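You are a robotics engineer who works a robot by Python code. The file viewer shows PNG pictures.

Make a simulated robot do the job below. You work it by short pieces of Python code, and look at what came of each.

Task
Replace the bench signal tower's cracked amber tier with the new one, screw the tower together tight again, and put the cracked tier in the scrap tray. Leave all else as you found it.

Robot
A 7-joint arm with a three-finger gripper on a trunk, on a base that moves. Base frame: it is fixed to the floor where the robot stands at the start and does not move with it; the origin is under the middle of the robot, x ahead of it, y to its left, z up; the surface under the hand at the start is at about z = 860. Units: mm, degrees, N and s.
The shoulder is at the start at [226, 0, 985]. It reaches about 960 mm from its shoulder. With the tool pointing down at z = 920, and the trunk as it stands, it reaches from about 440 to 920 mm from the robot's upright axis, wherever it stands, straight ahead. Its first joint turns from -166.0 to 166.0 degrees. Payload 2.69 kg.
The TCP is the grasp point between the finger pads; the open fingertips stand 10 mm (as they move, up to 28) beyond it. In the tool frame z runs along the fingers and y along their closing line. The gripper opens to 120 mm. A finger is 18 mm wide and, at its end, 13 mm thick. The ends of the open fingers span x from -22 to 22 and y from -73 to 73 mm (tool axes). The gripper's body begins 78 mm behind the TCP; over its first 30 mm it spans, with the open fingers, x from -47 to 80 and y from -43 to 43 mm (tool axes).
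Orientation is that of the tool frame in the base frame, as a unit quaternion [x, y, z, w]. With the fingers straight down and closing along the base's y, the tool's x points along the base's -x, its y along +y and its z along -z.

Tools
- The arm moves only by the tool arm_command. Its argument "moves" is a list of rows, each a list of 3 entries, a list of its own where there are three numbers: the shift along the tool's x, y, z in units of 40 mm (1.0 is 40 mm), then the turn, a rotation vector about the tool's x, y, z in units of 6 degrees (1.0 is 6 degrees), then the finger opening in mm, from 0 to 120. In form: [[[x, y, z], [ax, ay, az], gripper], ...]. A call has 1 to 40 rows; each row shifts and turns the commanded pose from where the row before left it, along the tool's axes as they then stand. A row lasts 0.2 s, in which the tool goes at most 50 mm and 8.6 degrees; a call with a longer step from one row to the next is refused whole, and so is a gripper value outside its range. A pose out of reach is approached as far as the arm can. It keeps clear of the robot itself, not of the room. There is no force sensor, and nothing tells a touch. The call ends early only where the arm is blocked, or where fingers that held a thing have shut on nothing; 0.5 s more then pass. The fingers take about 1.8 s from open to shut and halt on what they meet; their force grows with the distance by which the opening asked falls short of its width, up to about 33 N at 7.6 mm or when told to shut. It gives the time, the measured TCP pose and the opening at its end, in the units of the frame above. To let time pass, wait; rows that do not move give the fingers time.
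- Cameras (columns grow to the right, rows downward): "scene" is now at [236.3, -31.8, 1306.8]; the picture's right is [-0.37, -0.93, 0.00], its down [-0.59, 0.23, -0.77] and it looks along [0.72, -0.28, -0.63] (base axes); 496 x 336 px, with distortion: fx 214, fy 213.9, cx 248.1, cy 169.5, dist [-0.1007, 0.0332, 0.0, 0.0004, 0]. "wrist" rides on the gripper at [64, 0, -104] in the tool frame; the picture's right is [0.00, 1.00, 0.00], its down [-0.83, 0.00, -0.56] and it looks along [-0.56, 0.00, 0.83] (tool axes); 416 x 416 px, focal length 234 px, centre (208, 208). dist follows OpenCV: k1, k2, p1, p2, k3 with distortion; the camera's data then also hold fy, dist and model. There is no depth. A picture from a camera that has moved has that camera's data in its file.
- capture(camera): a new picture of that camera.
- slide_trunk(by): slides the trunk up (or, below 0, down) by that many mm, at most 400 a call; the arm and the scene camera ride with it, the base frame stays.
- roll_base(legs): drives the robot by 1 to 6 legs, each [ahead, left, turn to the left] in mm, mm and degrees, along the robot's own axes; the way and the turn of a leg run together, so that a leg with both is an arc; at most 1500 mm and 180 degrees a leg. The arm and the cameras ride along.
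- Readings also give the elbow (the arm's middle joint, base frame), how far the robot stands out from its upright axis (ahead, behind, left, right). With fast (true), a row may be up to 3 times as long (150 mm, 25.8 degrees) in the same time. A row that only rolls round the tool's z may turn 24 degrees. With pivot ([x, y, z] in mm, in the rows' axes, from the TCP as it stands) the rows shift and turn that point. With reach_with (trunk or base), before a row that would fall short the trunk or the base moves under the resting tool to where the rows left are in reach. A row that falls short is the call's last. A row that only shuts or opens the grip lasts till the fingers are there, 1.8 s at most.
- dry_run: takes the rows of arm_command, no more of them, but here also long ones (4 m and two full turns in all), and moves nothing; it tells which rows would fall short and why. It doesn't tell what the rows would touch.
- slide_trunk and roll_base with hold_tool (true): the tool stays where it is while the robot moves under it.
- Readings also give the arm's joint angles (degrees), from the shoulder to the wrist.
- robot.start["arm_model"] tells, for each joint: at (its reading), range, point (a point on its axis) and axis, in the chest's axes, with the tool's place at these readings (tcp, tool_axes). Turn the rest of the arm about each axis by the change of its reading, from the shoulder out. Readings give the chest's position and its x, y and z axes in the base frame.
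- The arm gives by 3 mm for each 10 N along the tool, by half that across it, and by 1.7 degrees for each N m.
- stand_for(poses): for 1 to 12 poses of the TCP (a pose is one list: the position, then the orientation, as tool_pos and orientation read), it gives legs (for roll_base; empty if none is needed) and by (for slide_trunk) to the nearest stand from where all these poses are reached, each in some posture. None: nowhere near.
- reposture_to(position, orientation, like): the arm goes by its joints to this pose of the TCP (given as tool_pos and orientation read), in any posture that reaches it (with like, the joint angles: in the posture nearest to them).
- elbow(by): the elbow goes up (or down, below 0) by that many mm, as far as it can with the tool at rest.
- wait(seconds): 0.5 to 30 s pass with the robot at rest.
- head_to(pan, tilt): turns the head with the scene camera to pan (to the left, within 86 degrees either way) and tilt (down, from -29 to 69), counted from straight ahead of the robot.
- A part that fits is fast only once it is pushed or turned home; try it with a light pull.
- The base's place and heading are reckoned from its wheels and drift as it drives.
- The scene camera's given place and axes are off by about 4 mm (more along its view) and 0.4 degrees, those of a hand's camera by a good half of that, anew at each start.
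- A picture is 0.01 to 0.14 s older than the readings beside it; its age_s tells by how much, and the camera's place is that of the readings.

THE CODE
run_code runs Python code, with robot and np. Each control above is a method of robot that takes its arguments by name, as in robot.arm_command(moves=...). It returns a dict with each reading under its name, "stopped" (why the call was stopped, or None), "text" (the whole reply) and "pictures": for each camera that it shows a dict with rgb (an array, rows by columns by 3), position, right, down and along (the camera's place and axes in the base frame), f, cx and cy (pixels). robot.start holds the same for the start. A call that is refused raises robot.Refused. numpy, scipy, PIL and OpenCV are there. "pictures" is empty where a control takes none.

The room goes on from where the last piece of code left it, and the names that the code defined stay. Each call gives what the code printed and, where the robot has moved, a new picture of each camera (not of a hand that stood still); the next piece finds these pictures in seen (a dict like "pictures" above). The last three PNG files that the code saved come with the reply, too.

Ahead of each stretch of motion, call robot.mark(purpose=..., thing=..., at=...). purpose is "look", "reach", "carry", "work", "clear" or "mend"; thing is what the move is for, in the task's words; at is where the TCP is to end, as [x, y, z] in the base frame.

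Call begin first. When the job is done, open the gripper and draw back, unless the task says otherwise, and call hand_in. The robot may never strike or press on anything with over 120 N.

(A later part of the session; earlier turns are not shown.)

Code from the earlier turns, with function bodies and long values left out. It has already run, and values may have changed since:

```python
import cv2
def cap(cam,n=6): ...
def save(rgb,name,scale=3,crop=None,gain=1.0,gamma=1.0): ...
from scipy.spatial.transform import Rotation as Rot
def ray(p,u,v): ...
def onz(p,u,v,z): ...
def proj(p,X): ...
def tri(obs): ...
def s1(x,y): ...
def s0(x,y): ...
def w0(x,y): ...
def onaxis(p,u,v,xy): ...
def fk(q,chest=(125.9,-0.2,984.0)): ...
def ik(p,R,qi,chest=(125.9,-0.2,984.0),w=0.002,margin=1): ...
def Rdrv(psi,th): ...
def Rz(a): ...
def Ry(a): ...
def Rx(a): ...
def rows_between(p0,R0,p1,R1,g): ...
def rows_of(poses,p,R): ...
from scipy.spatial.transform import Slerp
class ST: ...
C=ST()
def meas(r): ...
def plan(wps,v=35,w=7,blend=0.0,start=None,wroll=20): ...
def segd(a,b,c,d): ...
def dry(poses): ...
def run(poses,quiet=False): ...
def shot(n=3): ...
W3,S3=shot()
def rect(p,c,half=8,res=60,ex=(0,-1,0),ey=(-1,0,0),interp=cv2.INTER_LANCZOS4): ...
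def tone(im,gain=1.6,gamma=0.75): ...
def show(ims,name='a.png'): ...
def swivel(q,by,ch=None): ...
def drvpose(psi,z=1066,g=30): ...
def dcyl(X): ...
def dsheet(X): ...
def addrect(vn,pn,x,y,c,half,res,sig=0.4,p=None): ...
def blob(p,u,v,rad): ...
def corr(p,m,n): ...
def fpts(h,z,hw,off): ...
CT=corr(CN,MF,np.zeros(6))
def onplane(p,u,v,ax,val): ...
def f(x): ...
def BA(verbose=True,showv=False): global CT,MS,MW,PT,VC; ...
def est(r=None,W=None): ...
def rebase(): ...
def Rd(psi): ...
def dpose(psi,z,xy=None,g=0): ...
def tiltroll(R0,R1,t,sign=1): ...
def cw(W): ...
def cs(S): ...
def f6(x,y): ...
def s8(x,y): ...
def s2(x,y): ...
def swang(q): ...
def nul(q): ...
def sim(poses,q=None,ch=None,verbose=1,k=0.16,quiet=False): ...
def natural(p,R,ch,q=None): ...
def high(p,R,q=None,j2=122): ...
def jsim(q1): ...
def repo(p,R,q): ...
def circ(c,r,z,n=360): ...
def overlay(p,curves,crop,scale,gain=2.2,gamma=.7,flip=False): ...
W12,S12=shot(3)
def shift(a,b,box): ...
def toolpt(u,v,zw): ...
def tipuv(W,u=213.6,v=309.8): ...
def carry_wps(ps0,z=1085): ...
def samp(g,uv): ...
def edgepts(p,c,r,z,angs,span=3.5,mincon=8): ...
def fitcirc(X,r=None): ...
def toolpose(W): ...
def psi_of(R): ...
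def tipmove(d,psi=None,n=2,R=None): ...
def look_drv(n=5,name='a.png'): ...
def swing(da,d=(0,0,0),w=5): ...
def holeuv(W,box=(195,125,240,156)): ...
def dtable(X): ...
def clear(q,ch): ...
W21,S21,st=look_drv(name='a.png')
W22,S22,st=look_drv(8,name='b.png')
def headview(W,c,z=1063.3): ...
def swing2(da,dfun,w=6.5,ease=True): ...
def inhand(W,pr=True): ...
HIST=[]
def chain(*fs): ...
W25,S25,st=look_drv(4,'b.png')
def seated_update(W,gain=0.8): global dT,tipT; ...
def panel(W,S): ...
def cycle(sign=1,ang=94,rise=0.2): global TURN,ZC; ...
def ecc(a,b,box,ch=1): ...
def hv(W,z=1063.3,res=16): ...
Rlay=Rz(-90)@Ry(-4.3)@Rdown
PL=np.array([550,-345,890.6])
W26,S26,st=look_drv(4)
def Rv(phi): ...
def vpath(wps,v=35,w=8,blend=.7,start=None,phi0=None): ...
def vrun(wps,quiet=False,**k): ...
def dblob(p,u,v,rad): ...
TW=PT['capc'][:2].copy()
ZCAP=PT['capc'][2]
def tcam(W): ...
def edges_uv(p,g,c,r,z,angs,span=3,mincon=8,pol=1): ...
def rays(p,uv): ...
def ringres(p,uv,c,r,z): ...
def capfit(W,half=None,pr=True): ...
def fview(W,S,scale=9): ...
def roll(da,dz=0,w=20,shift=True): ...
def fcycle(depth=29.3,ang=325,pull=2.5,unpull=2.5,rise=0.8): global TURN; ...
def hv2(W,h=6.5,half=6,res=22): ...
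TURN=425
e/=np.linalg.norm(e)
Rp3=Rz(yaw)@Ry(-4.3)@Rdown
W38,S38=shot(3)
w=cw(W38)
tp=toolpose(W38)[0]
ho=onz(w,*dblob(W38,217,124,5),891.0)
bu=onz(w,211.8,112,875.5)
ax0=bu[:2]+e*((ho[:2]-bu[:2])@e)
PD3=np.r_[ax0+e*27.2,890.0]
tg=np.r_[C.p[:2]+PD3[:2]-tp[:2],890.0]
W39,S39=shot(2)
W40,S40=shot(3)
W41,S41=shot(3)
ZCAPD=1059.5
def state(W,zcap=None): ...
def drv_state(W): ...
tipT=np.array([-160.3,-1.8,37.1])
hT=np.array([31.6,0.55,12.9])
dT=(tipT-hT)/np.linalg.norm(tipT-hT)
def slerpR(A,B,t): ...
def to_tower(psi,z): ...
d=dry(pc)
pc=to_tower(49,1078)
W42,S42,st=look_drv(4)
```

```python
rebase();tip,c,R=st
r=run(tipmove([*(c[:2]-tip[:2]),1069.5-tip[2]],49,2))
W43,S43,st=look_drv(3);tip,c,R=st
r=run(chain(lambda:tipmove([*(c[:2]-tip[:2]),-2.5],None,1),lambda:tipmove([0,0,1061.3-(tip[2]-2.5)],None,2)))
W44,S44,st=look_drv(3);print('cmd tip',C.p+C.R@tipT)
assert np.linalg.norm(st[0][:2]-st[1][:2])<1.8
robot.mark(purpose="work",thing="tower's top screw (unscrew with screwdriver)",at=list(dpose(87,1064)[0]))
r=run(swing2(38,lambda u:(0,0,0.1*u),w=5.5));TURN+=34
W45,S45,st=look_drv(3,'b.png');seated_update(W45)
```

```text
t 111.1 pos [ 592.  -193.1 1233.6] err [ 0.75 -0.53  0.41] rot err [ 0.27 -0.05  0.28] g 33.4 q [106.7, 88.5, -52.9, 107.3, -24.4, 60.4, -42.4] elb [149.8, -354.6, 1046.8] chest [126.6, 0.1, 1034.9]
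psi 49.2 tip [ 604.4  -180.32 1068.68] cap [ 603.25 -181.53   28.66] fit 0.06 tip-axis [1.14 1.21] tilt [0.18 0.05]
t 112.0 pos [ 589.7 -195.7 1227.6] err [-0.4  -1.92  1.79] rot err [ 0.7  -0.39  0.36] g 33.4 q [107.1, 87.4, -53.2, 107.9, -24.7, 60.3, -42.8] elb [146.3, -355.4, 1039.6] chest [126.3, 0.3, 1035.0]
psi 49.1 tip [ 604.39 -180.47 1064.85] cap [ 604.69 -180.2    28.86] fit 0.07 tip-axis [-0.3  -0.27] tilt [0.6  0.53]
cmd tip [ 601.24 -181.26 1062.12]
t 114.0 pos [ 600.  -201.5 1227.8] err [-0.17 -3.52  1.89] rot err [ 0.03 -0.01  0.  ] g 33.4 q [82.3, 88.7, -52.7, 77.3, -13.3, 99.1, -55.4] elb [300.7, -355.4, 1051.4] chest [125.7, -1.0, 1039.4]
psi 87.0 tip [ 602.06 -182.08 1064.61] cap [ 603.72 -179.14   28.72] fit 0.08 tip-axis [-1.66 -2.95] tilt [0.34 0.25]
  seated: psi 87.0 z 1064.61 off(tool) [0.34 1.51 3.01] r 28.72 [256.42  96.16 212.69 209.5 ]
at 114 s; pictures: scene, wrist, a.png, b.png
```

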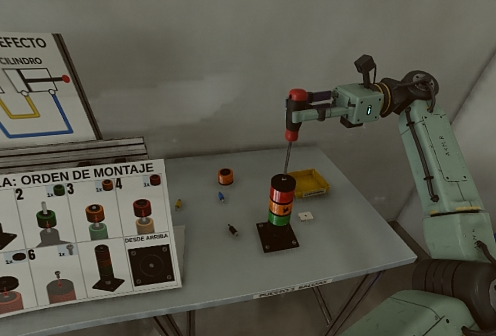

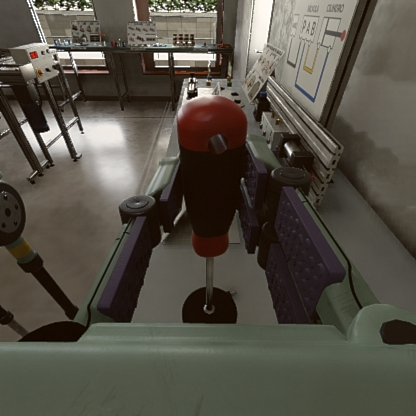

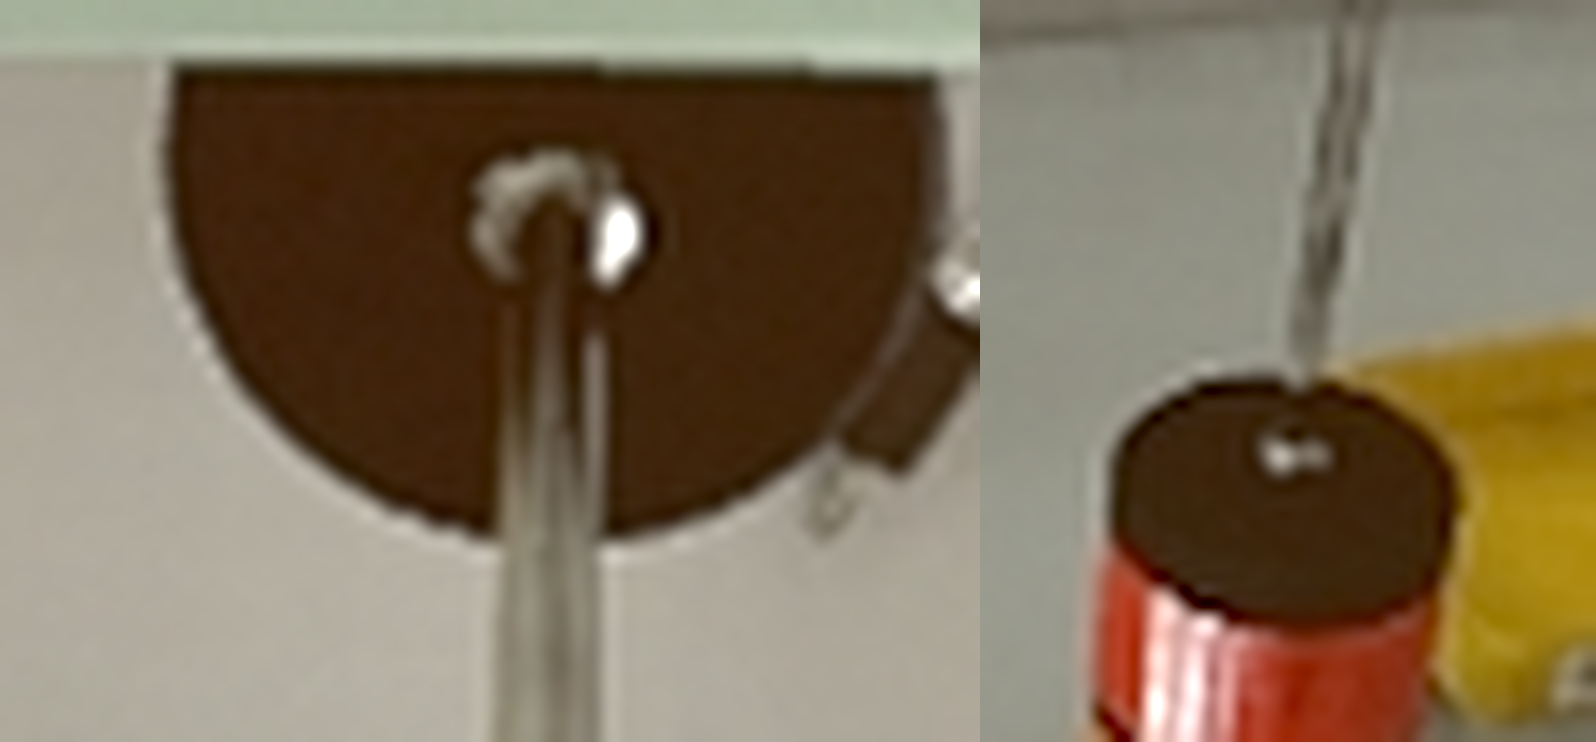

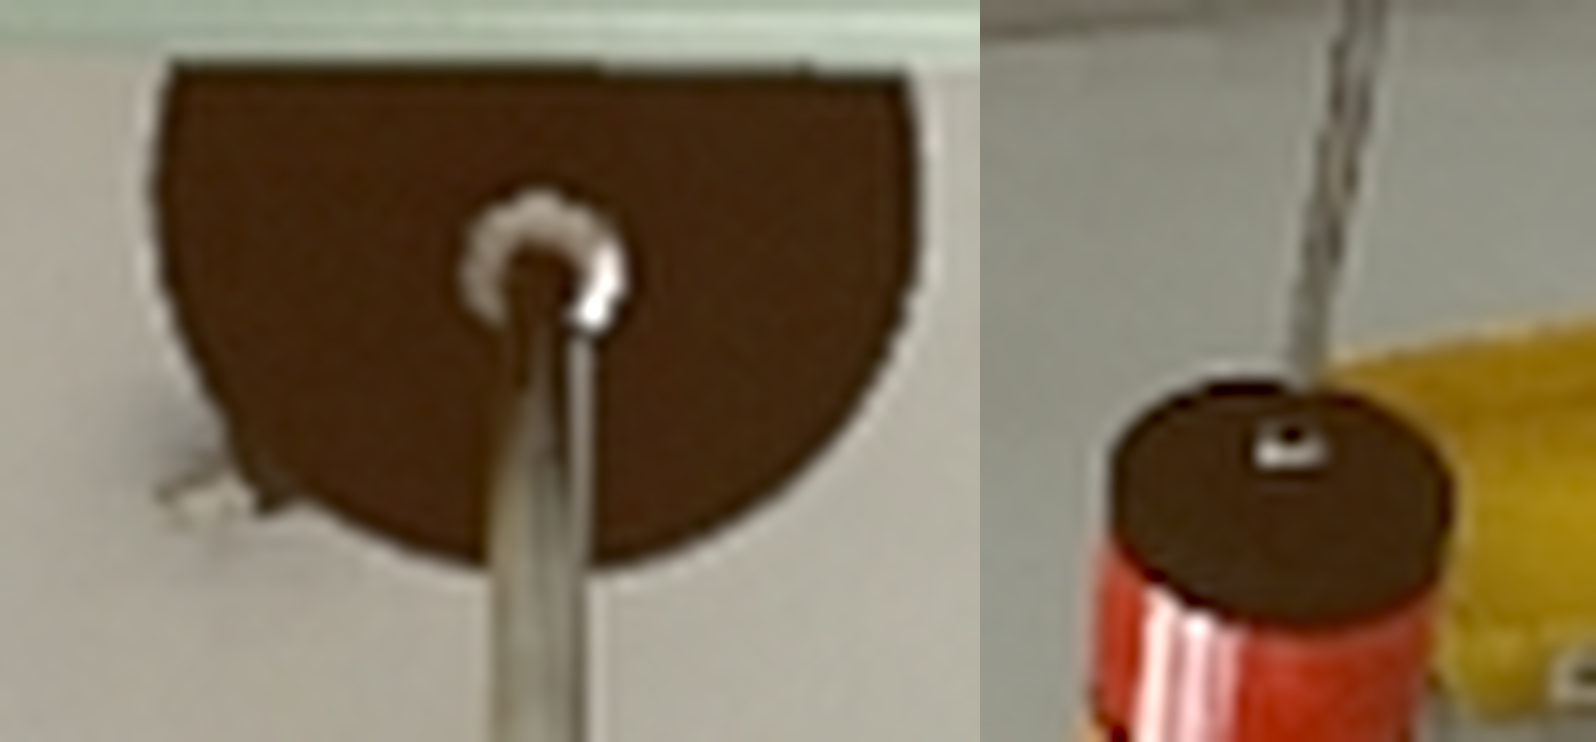

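```python
def seated_update(W,gain=0.9,lim=4.5):
    global tipT,dT
    tip,c,R,e=state(W);d=R.T@np.r_[c[:2]-tip[:2],0];m=W['meas'];f=fk(W['q'],np.array(C.r['chest position']))
    z=np.mean([tip[2],(m[0]+m[1]@tipT)[2],(f[0]+f[1]@tipT)[2]])
    print('  seated: psi %.1f z %.2f'%(psi_of(R),z),'off(tool)',d,'r %.2f'%c[2],inhand(W,False));seated_update.z=z
    ok=np.linalg.norm(d)<lim
    if ok: tipT=tipT+gain*d;dT=(tipT-hT)/np.linalg.norm(tipT-hT)
    return ok
hT=hT+dT*31.6
seated_update(W45);ZC=1064.0
def cycle(sign=1,ang=94,rise=0.2,press=2.8):
    global ZC,TURN
    z=(C.p+C.R@tipT)[2]
    run(chain(lambda:tipmove([0,0,4.5],None,1),lambda:tipmove([0,0,ZC-z],psi_of(C.R),1),lambda:swing2(-sign*ang,lambda u:(0,0,2.5*np.sin(np.pi*u)+1.0*u),w=8.3)),quiet=True)
    Wa,Sa=shot(3);tip,c,R,e=state(Wa);d=c[:2]-tip[:2];print('hover z %.2f'%tip[2],'off',d,'t',C.r['clock'],inhand(Wa,False))
    assert np.linalg.norm(d)<5 and not C.stop
    back=np.clip(0.3*(tipT[2]-37.5),-1,1)*np.r_[C.R[:2,2],0]
    run(chain(lambda:tipmove([*d,-1.5],None,1),lambda:tipmove([0,0,-4-press],None,2),lambda:swing2(sign*ang,lambda u:np.array([0,0,rise*u])+Rz(sign*ang*u)@back*min(1,u*8))))
    Wb,Sb=shot(3);ok=seated_update(Wb);ZC+=rise;TURN+=sign*90
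    HIST.append((TURN,Wa,Sa,Wb,Sb,seated_update.z));return ok
def cycles(n,**k):
    ims=[]
    for i in range(n):
        ok=cycle(**k);h=HIST[-1];ims+=[panel(h[1],h[2]),panel(h[3],h[4])]
        if not ok:break
    show(ims);print(TURN,tipT)
cycles(2)
```

```text
seated: psi 87.0 z 1064.64 off(tool) [0.34 1.51 3.01] r 28.72 [256.42  96.16 212.69 209.5 ]
hover z 1068.31 off [ 0.56 -0.3 ] t 118.0 [256.64  95.77 212.24 208.63]
t 122.2 pos [ 602.5 -197.  1229.1] err [ 0.24 -2.09  3.68] rot err [0.42 0.27 0.04] g 33.4 q [72.4, 80.4, -35.2, 77.0, -27.6, 103.5, -41.9] elb [353.7, -336.9, 1003.7] chest [125.1, -0.7, 1034.2]
  seated: psi 87.0 z 1065.00 off(tool) [-0.21 -0.08 -1.56] r 28.81 [257.21  95.   212.34 209.42]
hover z 1069.26 off [-0.89  1.34] t 125.9 [257.44  96.19 212.33 208.96]
t 130.0 pos [ 601.  -197.6 1229.5] err [-0.23 -2.86  4.03] rot err [ 0.43 -0.1  -0.07] g 32.7 q [71.5, 79.3, -33.3, 77.6, -28.8, 103.6, -40.8] elb [355.4, -334.4, 996.0] chest [126.6, -1.0, 1035.4]
  seated: psi 86.9 z 1065.58 off(tool) [-0.29  0.34 -2.28] r 28.73 [258.    96.   212.58 209.67]
639 [-160.45   -0.2    36.35]
at 130 s; pictures: scene, wrist, a.png
```

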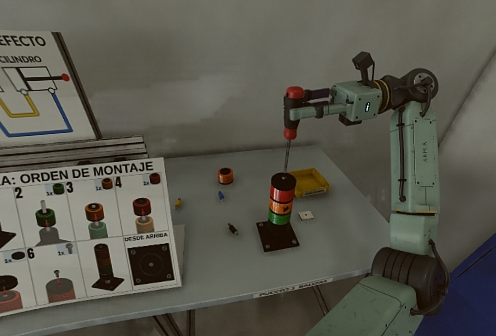

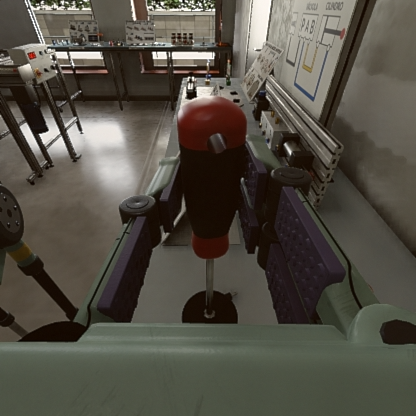

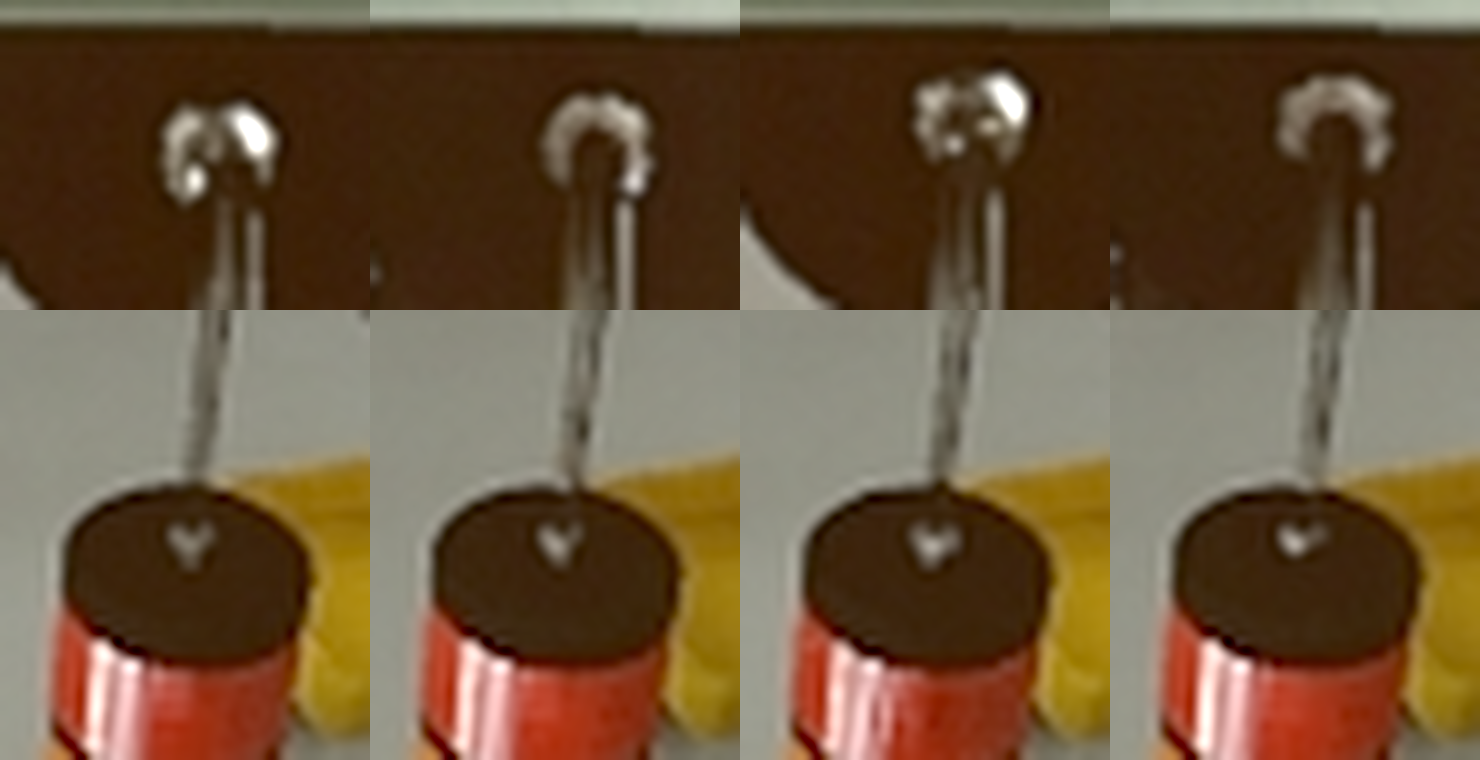

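```python
ZC=1065.0
cycles(2)
save(np.hstack([W['rgb'][::-1,::-1][140:330,150:265] for W in (W41,HIST[-1][1])]),'b.png',4,None,2.2,0.7)
```

```text
hover z 1070.49 off [-1.64  1.93] t 133.4 [258.23  96.34 212.14 208.7 ]
t 137.7 pos [ 597.9 -196.5 1229.5] err [-1.86 -1.25  3.44] rot err [ 0.03 -0.41 -0.15] g 32.7 q [72.8, 79.7, -34.9, 77.8, -27.4, 102.8, -42.1] elb [353.6, -336.6, 996.3] chest [125.1, -0.2, 1036.0]
  seated: psi 86.6 z 1066.44 off(tool) [0.05 0.93 0.57] r 28.87 [258.14  96.34 211.95 210.5 ]
hover z 1069.25 off [1.3 0.7] t 141.4 [258.42  96.88 211.74 210.16]
t 145.5 pos [ 602.  -196.3 1230.4] err [ 0.08 -2.04  4.07] rot err [0.1  0.1  0.05] g 32.7 q [71.5, 79.4, -33.4, 77.5, -28.6, 103.3, -40.4] elb [358.9, -333.9, 999.6] chest [125.2, 0.1, 1033.3]
  seated: psi 86.8 z 1066.14 off(tool) [-0.25  0.17 -2.01] r 28.77 [258.93  95.49 211.81 210.5 ]
819 [-160.62    0.79   35.06]
at 146 s; pictures: scene, wrist, a.png, b.png
```

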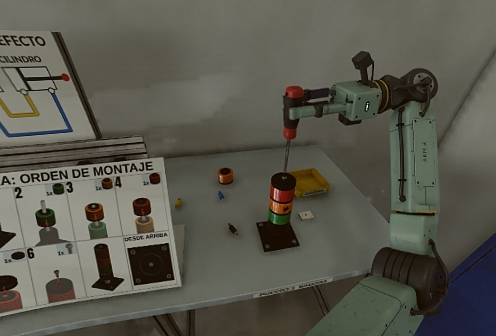

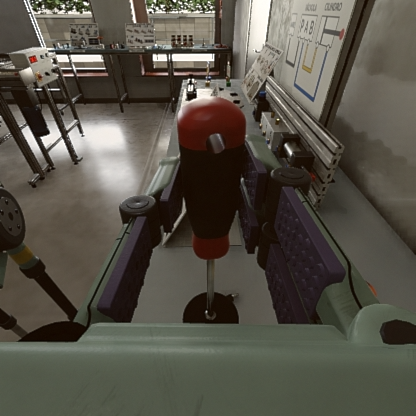

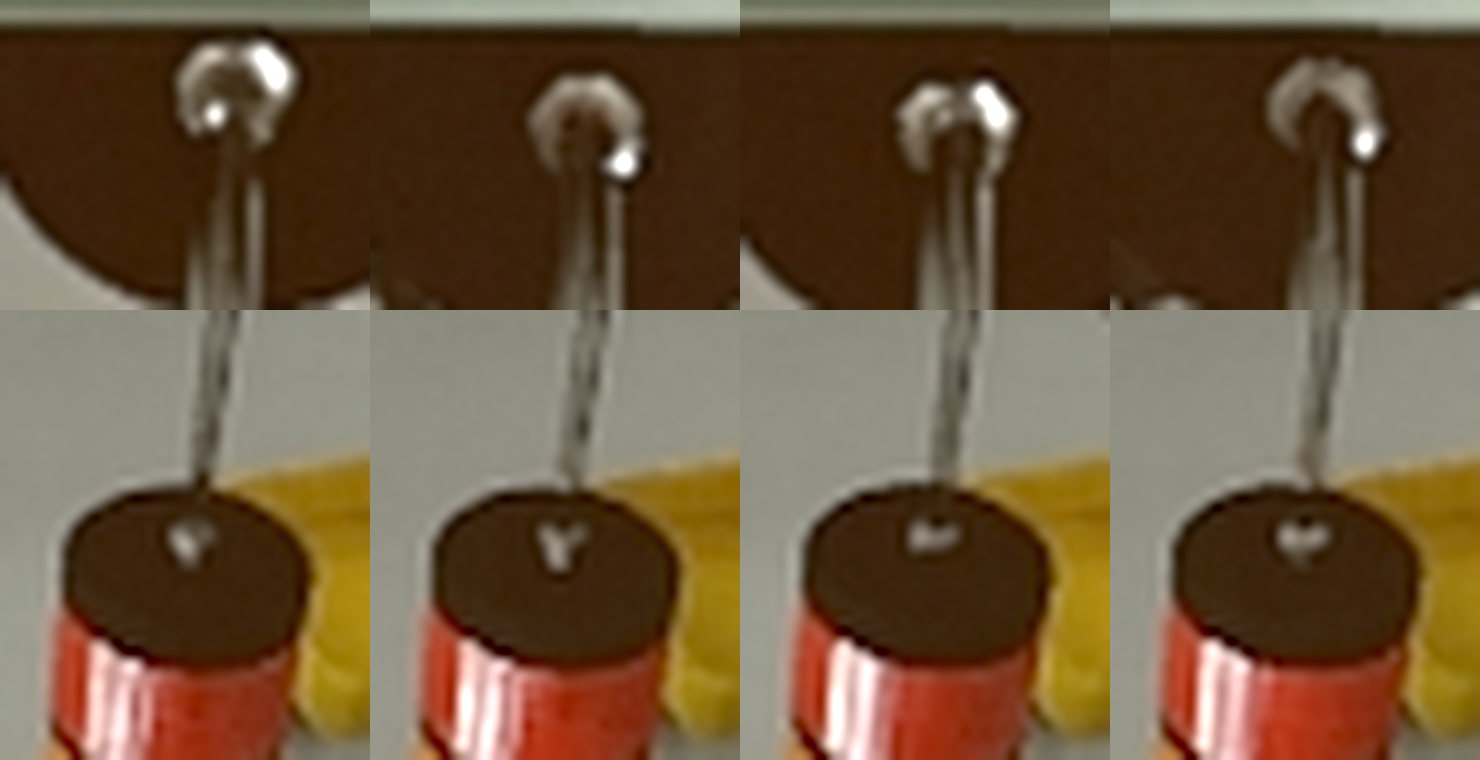

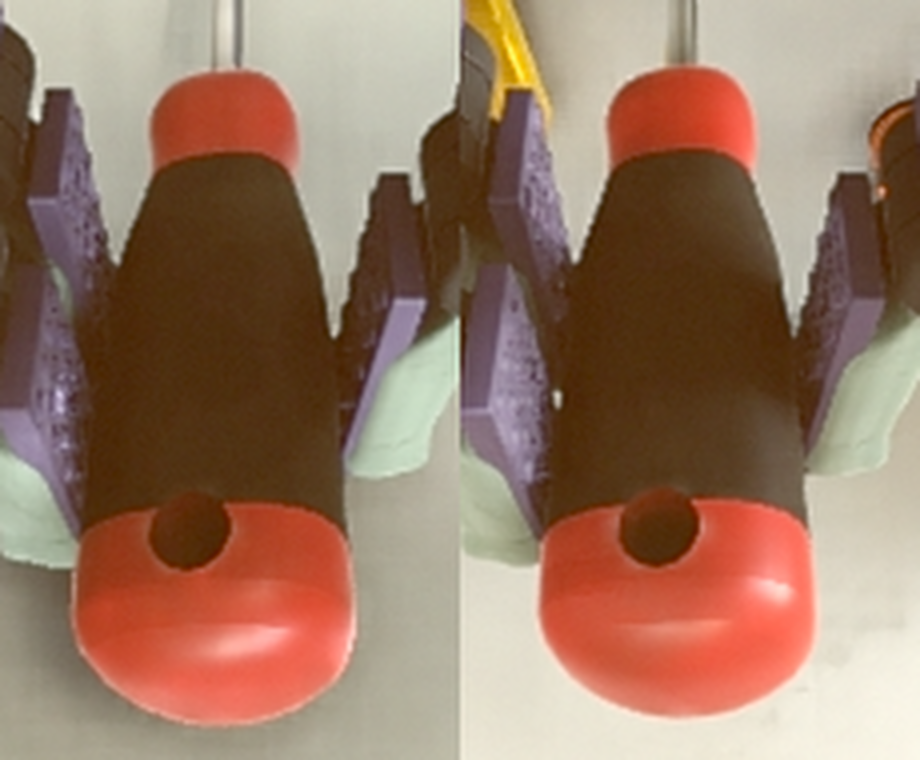

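```python
ZC=1066.0
cycles(2)
```

```text
hover z 1070.80 off [-1.55  1.65] t 148.9 [259.08  97.19 211.66 210.32]
t 153.1 pos [ 601.8 -196.1 1230.7] err [ 1.41 -0.92  3.75] rot err [ 0.36 -0.41  0.05] g 32.7 q [72.8, 79.3, -35.3, 78.0, -26.9, 102.4, -42.0] elb [350.3, -336.3, 1000.9] chest [125.9, 0.6, 1037.6]
  seated: psi 87.0 z 1067.12 off(tool) [-0.16  0.23 -1.49] r 28.84 [259.46  90.09 211.54 210.62]
hover z 1070.71 off [1.31 1.06] t 156.3 [259.73  97.29 211.55 210.45]
t 160.5 pos [ 602.2 -198.6 1230.9] err [ 0.42 -2.12  3.89] rot err [ 0.63 -0.3  -0.04] g 32.5 q [72.7, 79.2, -35.1, 77.6, -26.6, 102.1, -41.7] elb [351.8, -333.7, 995.1] chest [125.7, 0.1, 1034.7]
  seated: psi 87.0 z 1067.07 off(tool) [-0.08 -0.12 -0.83] r 28.75 [259.63  92.46 211.67 210.5 ]
999 [-160.84    0.89   32.98]
at 160 s; pictures: scene, wrist, a.png
```

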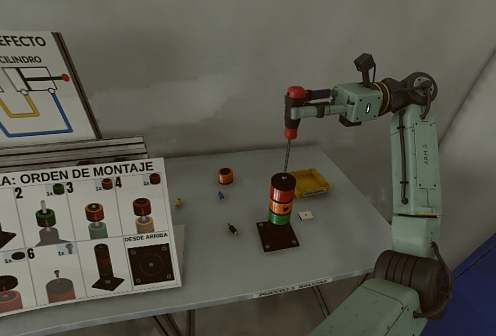

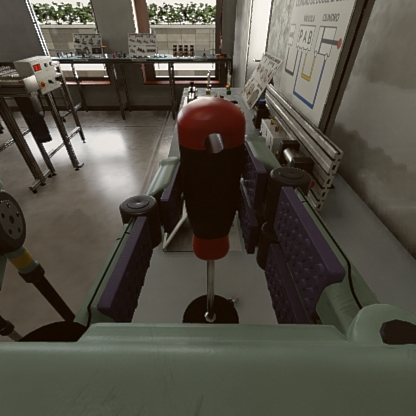

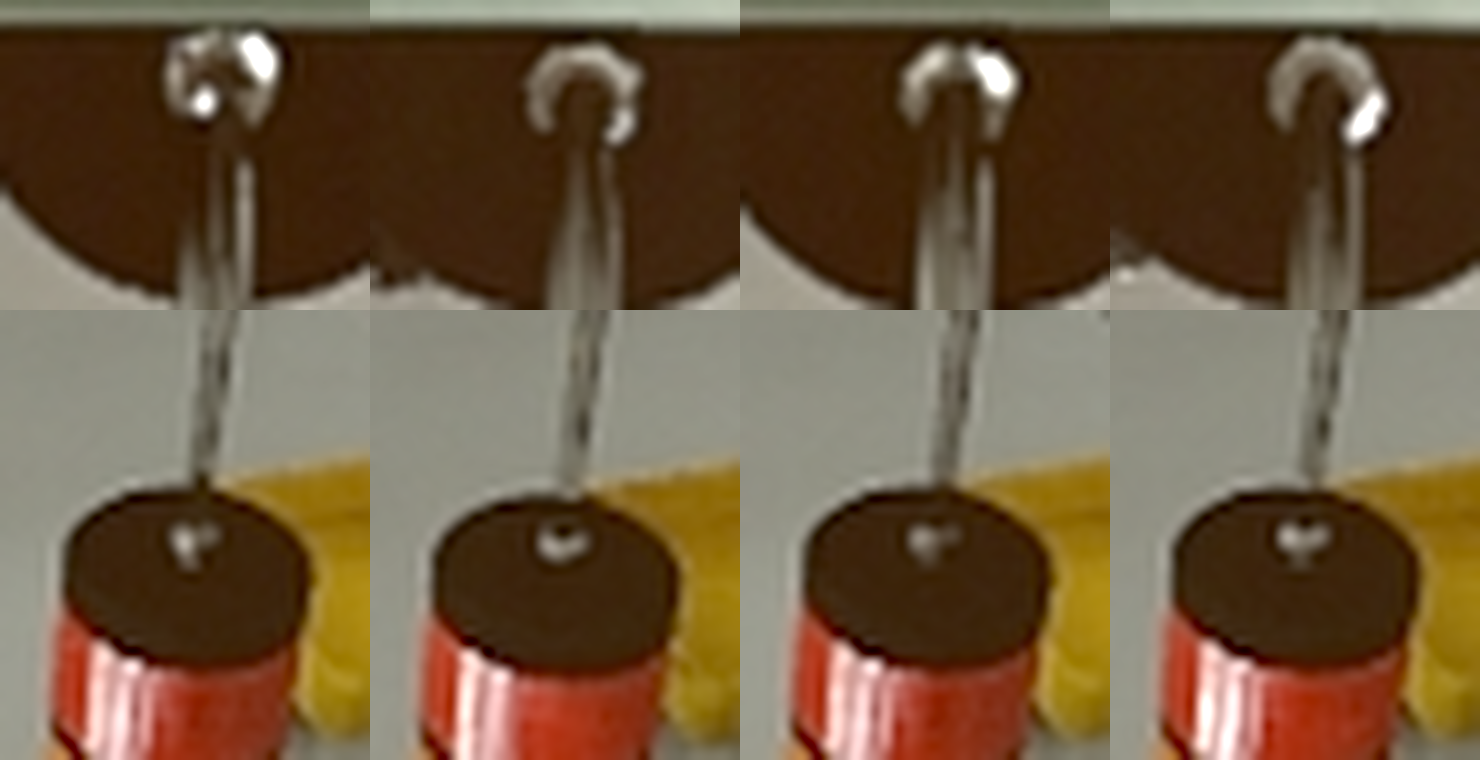

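```python
def cycle(sign=1,ang=94,rise=0.4,press=2.8):
    global ZC,TURN
    z=(C.p+C.R@tipT)[2]
    run(chain(lambda:tipmove([0,0,5],None,1),lambda:tipmove([0,0,ZC-z],psi_of(C.R),1),lambda:swing2(-sign*ang,lambda u:(0,0,2.5*np.sin(np.pi*u)+0.5*u),w=8.3)),quiet=True)
    Wa,Sa=shot(3);tip,c,R,e=state(Wa);d=c[:2]-tip[:2];print('hover z %.2f'%tip[2],'off',d,'t',C.r['clock'],inhand(Wa,False))
    assert np.linalg.norm(d)<5 and not C.stop
    back=np.clip(0.5*(tipT[2]-39),-2.8,1)*np.r_[C.R[:2,2],0]
    run(chain(lambda:tipmove([*(d*.8),-1.5],None,1),lambda:tipmove([0,0,-4-press],None,2),lambda:swing2(sign*ang,lambda u:np.array([0,0,rise*u])+Rz(sign*ang*u)@back*min(1,u*8))))
    Wb,Sb=shot(3);ok=seated_update(Wb);ZC=0.5*(ZC+rise+seated_update.z);TURN+=sign*90
    HIST.append((TURN,Wa,Sa,Wb,Sb,seated_update.z));return ok
ZC=1067.2
cycles(2)
```

```text
hover z 1070.05 off [-0.52  1.08] t 163.8 [259.94  97.77 211.49 210.48]
t 167.9 pos [ 600.9 -201.5 1231.8] err [-0.18 -2.36  3.68] rot err [ 0.37 -0.24  0.16] g 32.5 q [73.2, 79.4, -35.8, 77.5, -25.9, 102.2, -42.2] elb [348.5, -337.0, 999.9] chest [125.5, 0.6, 1035.4]
  seated: psi 87.0 z 1067.75 off(tool) [0.19 0.85 2.1 ] r 28.89 [259.12  93.31 211.3  211.34]
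hover z 1070.74 off [0.13 0.3 ] t 171.4 [259.3   98.15 211.05 211.04]
t 175.4 pos [ 602.1 -201.1 1231.8] err [ 0.14 -2.01  2.97] rot err [ 0.64 -0.14  0.06] g 32.0 q [72.3, 79.4, -34.7, 76.9, -27.0, 103.0, -41.4] elb [354.9, -335.2, 1000.6] chest [126.1, 0.9, 1038.1]
  seated: psi 87.2 z 1068.88 off(tool) [ 0.19 -0.1   1.87] r 28.87 [258.44  93.37 210.74 211.05]
1179 [-160.49    1.56   36.55]
at 175 s; pictures: scene, wrist, a.png
```

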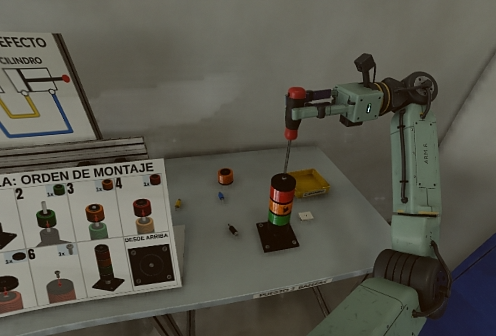

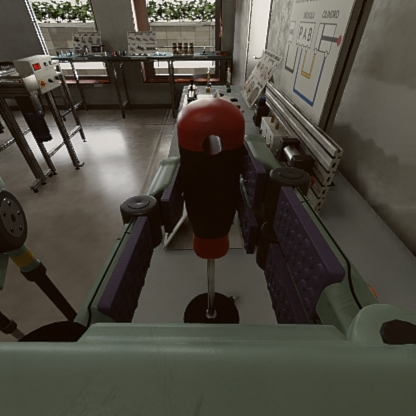

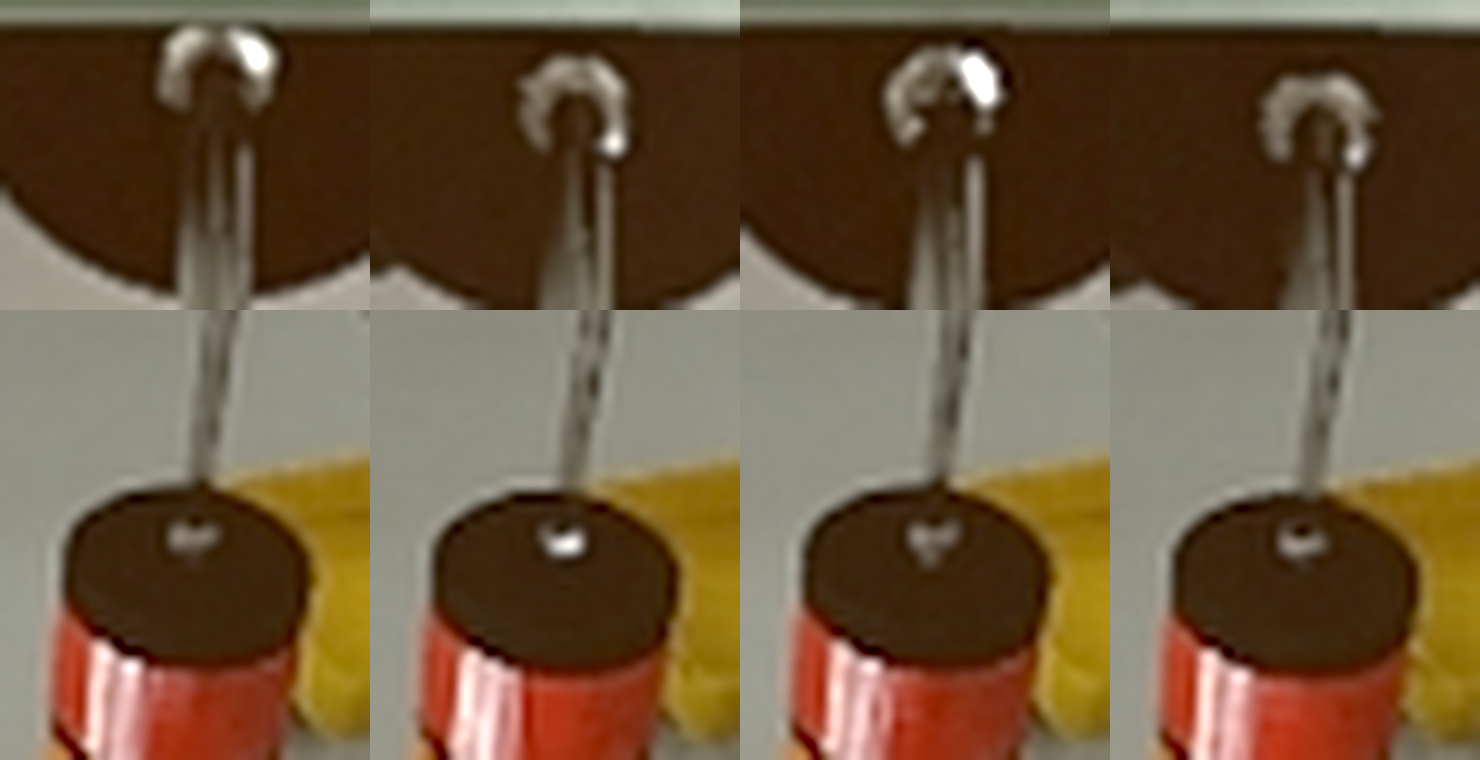

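```python
save(np.hstack([W['rgb'][::-1,::-1][140:330,150:265] for W in (HIST[2][1],HIST[-1][1])]),'a.png',5,None,2.4,0.7)
def headz(S):
    s=cs(S);g=S['rgb'][...,1];c=fitcirc(edgepts(s,TW,29,ZCAP,np.r_[-125:75:3],span=7,mincon=15))[0]
    f=np.r_[c[:2]-s['position'][:2],0];f/=np.linalg.norm(f)
    return rect(s,[c[0],c[1],ZCAP+8],(9,14),10,np.cross(f,[0,0,1]),(0,0,-1))
Ss=[S21,S25]+[h[4] for h in HIST]
ims=[tone(headz(S),2.2,.8).copy() for S in Ss]
for im in ims:
    for z in (0,5,10): cv2.line(im,(0,220-10*z),(25,220-10*z),(0,255,255),1)
show(np.vstack([np.hstack(ims[:6]),np.hstack(ims[6:12])]),'b.png');print([98,188]+[h[0] for h in HIST])
```

```text
[98, 188, 278, 368, 549, 639, 729, 819, 909, 999, 1089, 1179]
at 175 s; pictures: a.png, b.png
```

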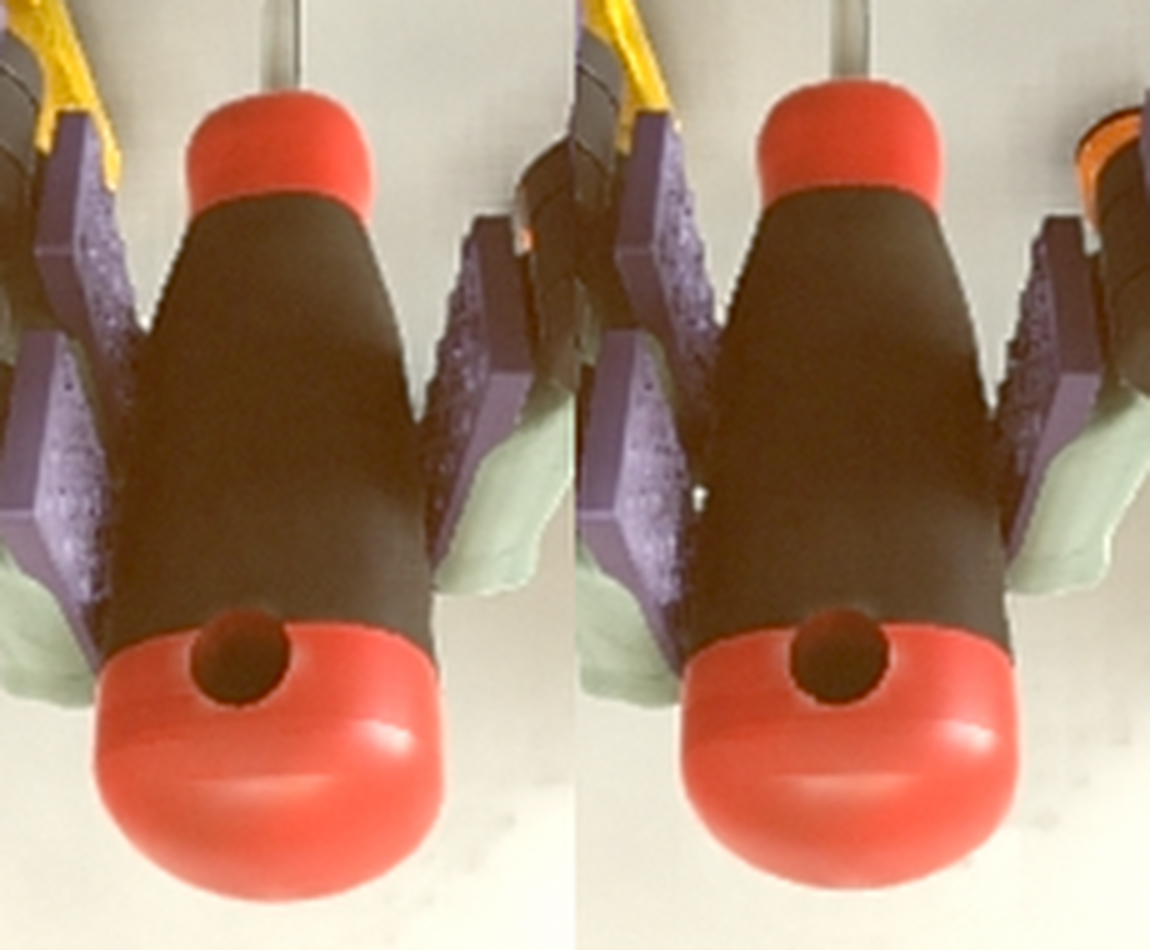

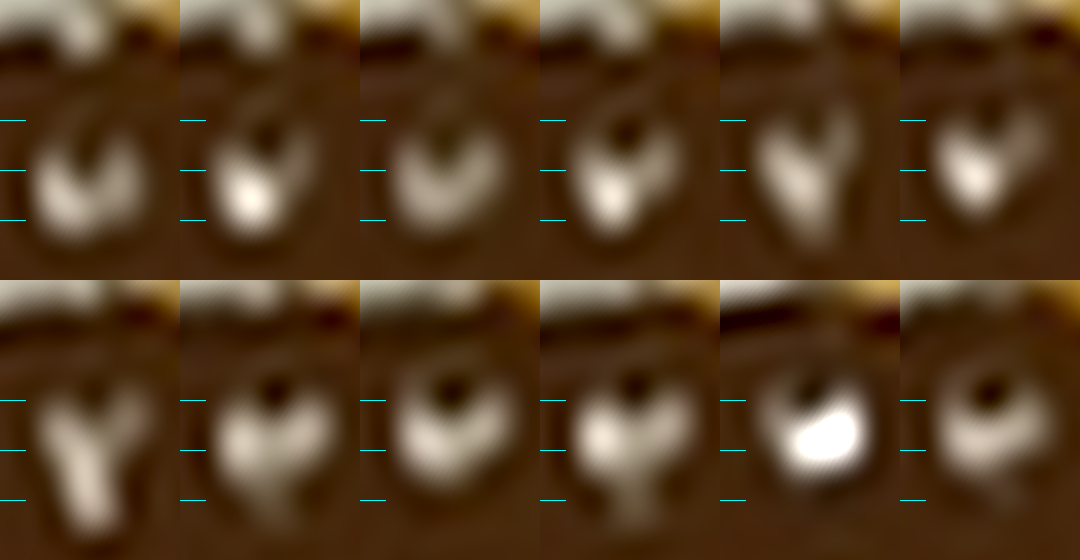

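```python
def rise_of(S,W):
    a=ecc(S21,S,(283,126,301,141));b=ecc(S21,S,(262,180,300,230))
    tip,c,R,e=state(W);return -(a-b)[1]/0.434,(a-b)[0]
Ws=[W21,W25]+[h[3] for h in HIST]
for t,S,W in zip([98,188]+[h[0] for h in HIST],Ss,Ws):
    p,R=toolpose(W);c=state(W)[1];off=(p+R@hT)[:2]-c[:2];f=np.array([.915,-.403])
    rr=rise_of(S,W);print(t,'%.2f'%rr[0],'corrected %.2f'%(rr[0]-0.6*(off@f)*0.5),off)
```

```text
98 0.58 corrected 1.03 [-1.62  0.06]
188 1.72 corrected 1.92 [-0.45  0.67]
278 1.82 corrected 1.99 [-1.  -0.9]
368 1.63 corrected 2.11 [-1.83 -0.19]
549 4.09 corrected 4.11 [0.01 0.22]
639 3.84 corrected 4.38 [-1.43  1.25]
729 3.55 corrected 4.28 [-2.99 -0.79]
819 4.67 corrected 5.11 [-0.75  1.93]
909 3.35 corrected 4.00 [-2.11  0.59]
999 4.89 corrected 5.11 [-1.2  -0.96]
1089 4.63 corrected 4.89 [-2.29 -3.07]
1179 5.06 corrected 4.91 [-1.01 -3.5 ]
at 175 s; pictures: none, as the robot has not moved
```

```python
robot.mark(purpose="carry",thing="screwdriver",at=list(PL))
r=run(chain(lambda:tipmove([0,0,10],psi_of(C.R),2),lambda:tipmove([0,0,9],psi_of(C.R)-3,1)))
W46,S46,st=look_drv(4);inhand(W46)
ims=[tone(headz(S),2.2,.8).copy() for S in (S3,S22,S26,S42,S46)]
for im in ims:
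    for z in (0,5,10): cv2.line(im,(0,220-10*z),(25,220-10*z),(0,255,255),1)
show(ims,'b.png')
```

```text
t 176.4 pos [ 602.6 -198.4 1246.9] err [ 1.48 -1.1  -1.11] rot err [0.13 0.13 0.22] g 32.0 q [73.1, 81.0, -34.2, 77.7, -27.9, 101.0, -39.8] elb [348.6, -337.9, 1011.3] chest [126.1, -1.2, 1037.6]
psi 84.3 tip [ 605.44 -180.   1081.87] cap [ 604.35 -180.73   28.7 ] fit 0.06 tip-axis [1.09 0.73] tilt [0.15 0.25]
collar end, butt end, butt u, shaft u [258.42  93.58 212.34 210.99]
at 176 s; pictures: scene, wrist, a.png, b.png
```

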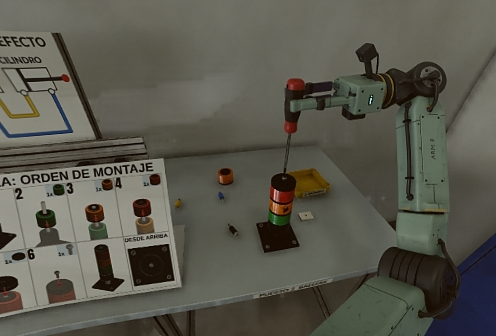

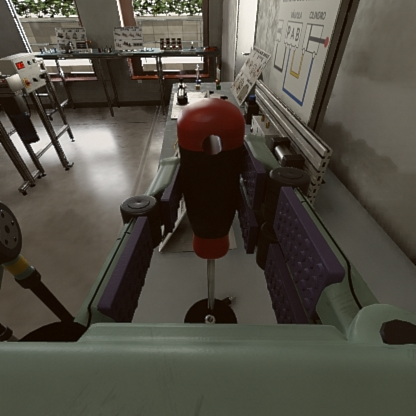

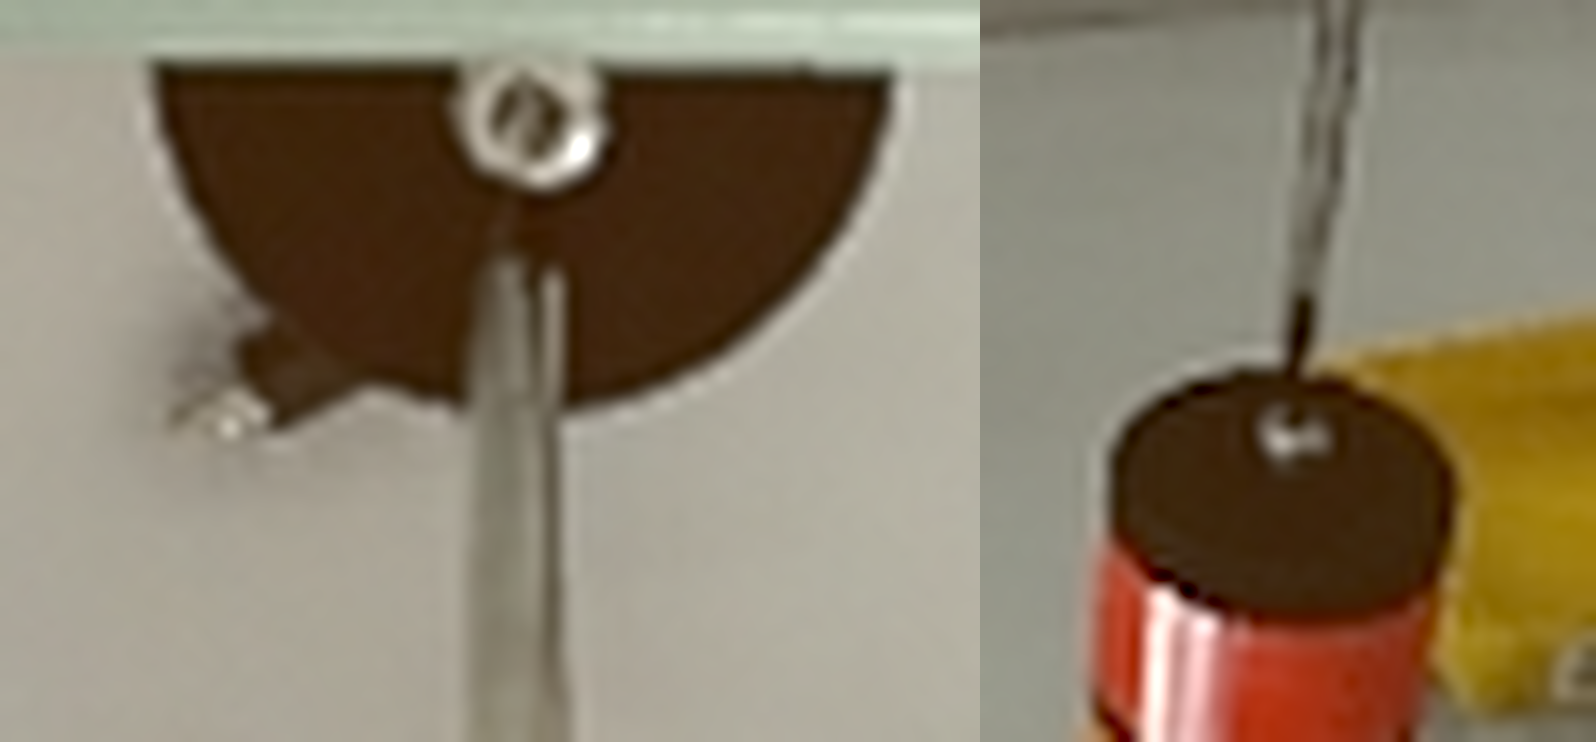

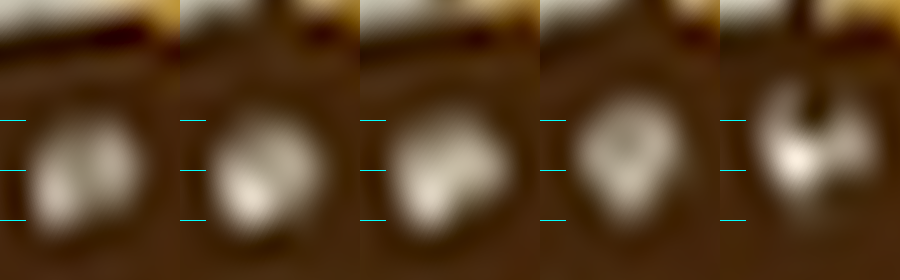

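```python
TURN=1179+545
rebase()
def to_lay():
    wps=[(C.p+[-35,-70,3],Rx(-8)@Rz(-12)@C.R,0),([552,-315,1130],Rz(-14)@Rx(48)@Rlay,0),(PL+[0,0,130],Rx(14)@Rlay,0),(PL+[0,0,45],Rlay,0),(PL+[0,0,6],Rlay,0)]
    return plan(wps,blend=.7,v=30)
pl=to_lay();d=dry(pl);print(d);assert d.startswith('every')
r=run(pl);rebase()
p=np.array([C.p[0],C.p[1],891.0])
r=run([(p+[0,0,3],Rlay,0),(p,Rlay,0)]);print(est()[0])
assert est()[0][2]<892.5
robot.mark(purpose="clear",thing="screwdriver",at=[550,-345,960])
r=run([(p,Rlay,48)])
W47,S47=shot(2);inhand(W47)
```

```text
every row is in reach
t 180.3 pos [ 546.6 -344.5  897.5] err [-3.4  0.5  0.9] rot err [0.33 0.42 0.39] g 32.0 q [102.1, 103.0, -84.7, 110.1, -79.9, 91.4, -81.7] elb [187.5, -350.5, 1119.2] chest [126.3, 0.3, 1035.6]
t 181.1 pos [ 547.1 -345.2  892.5] err [-0.21 -0.47  1.5 ] rot err [-0.4  -0.01 -0.24] g 32.0 q [102.1, 102.8, -85.2, 110.8, -81.0, 90.6, -80.6] elb [187.4, -349.6, 1120.4] chest [126.2, 0.3, 1035.6]
[ 547.78 -345.6   891.96]
t 181.9 pos [ 547.4 -345.5  891.5] err [ 0.09 -0.77  0.5 ] rot err [-0.56 -0.01 -0.24] g 48.0 q [102.1, 102.8, -85.3, 110.9, -81.1, 90.5, -80.5] elb [186.4, -351.6, 1118.8] chest [126.3, 0.3, 1035.5]
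code51:5: RuntimeWarning: divide by zero encountered in scalar divide
  lo,hi=np.median(prof[:3]),np.median(prof[-3:]);t=(prof-lo)/(hi-lo);k=np.argmax(t>.5);return x0+k-1+(.5-t[k-1])/(t[k]-t[k-1])+.5
collar end, butt end, butt u, shaft u [257.68  92.24   -inf 211.  ]
at 182 s; pictures: scene, wrist
```

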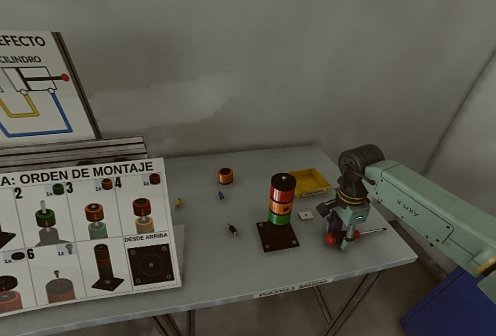

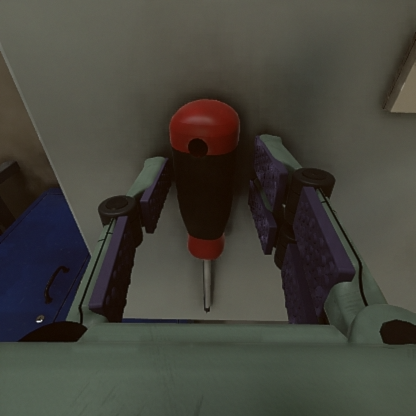

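```python
r=run(plan([(C.p+[-2,0,20],Rlay,50),(C.p+[-2,0,70],Rv(-90),50)],v=28,blend=.3))
W48,S48=shot(3)
rebase();C.phi=-90
robot.mark(purpose="reach",thing="tower's top screw",at=[*TW,1090])
wps=[([560,-325,1040],-160,24),([585,-260,1120],-240,24),([*TW,1120],-305,24),([*TW,1108],-315,24)]
r=vrun(wps,w=8.4,v=30,blend=1.0)
W49,S49=shot(4);c=capfit(W49,20);print(est()[0])
show([fview(W49,S49,7)[0],hv2(W49,9.8,20,700/16+1e-9) if False else cv2.resize(hv2(W49,9.8,20,40),(700,700))])
```

```text
t 183.1 pos [ 546.3 -344.1  963.2] err [0.99 0.63 2.2 ] rot err [-0.16 -0.32 -0.24] g 51.3 q [101.9, 106.2, -78.0, 104.5, -71.4, 96.8, -84.4] elb [191.7, -340.4, 1143.3] chest [126.3, 0.3, 1035.5]
t 189.2 pos [ 606.8 -183.1 1104. ] err [ 3.33 -2.06 -4.  ] rot err [-0.11 -0.04 -0.23] g 24.1 q [81.4, 113.0, -61.5, 99.2, -60.7, 111.7, 164.6] elb [305.6, -317.0, 1190.6] chest [126.2, 0.4, 1035.1]
cap rel. TCP [ -2.17   1.59 -45.61] tool [ 0.38  2.75 45.61] n 41 48 res 0.08 by readings [ -3.12   1.37 -44.65]
[ 606.76 -182.83 1104.48]
at 189 s; pictures: scene, wrist, a.png
```

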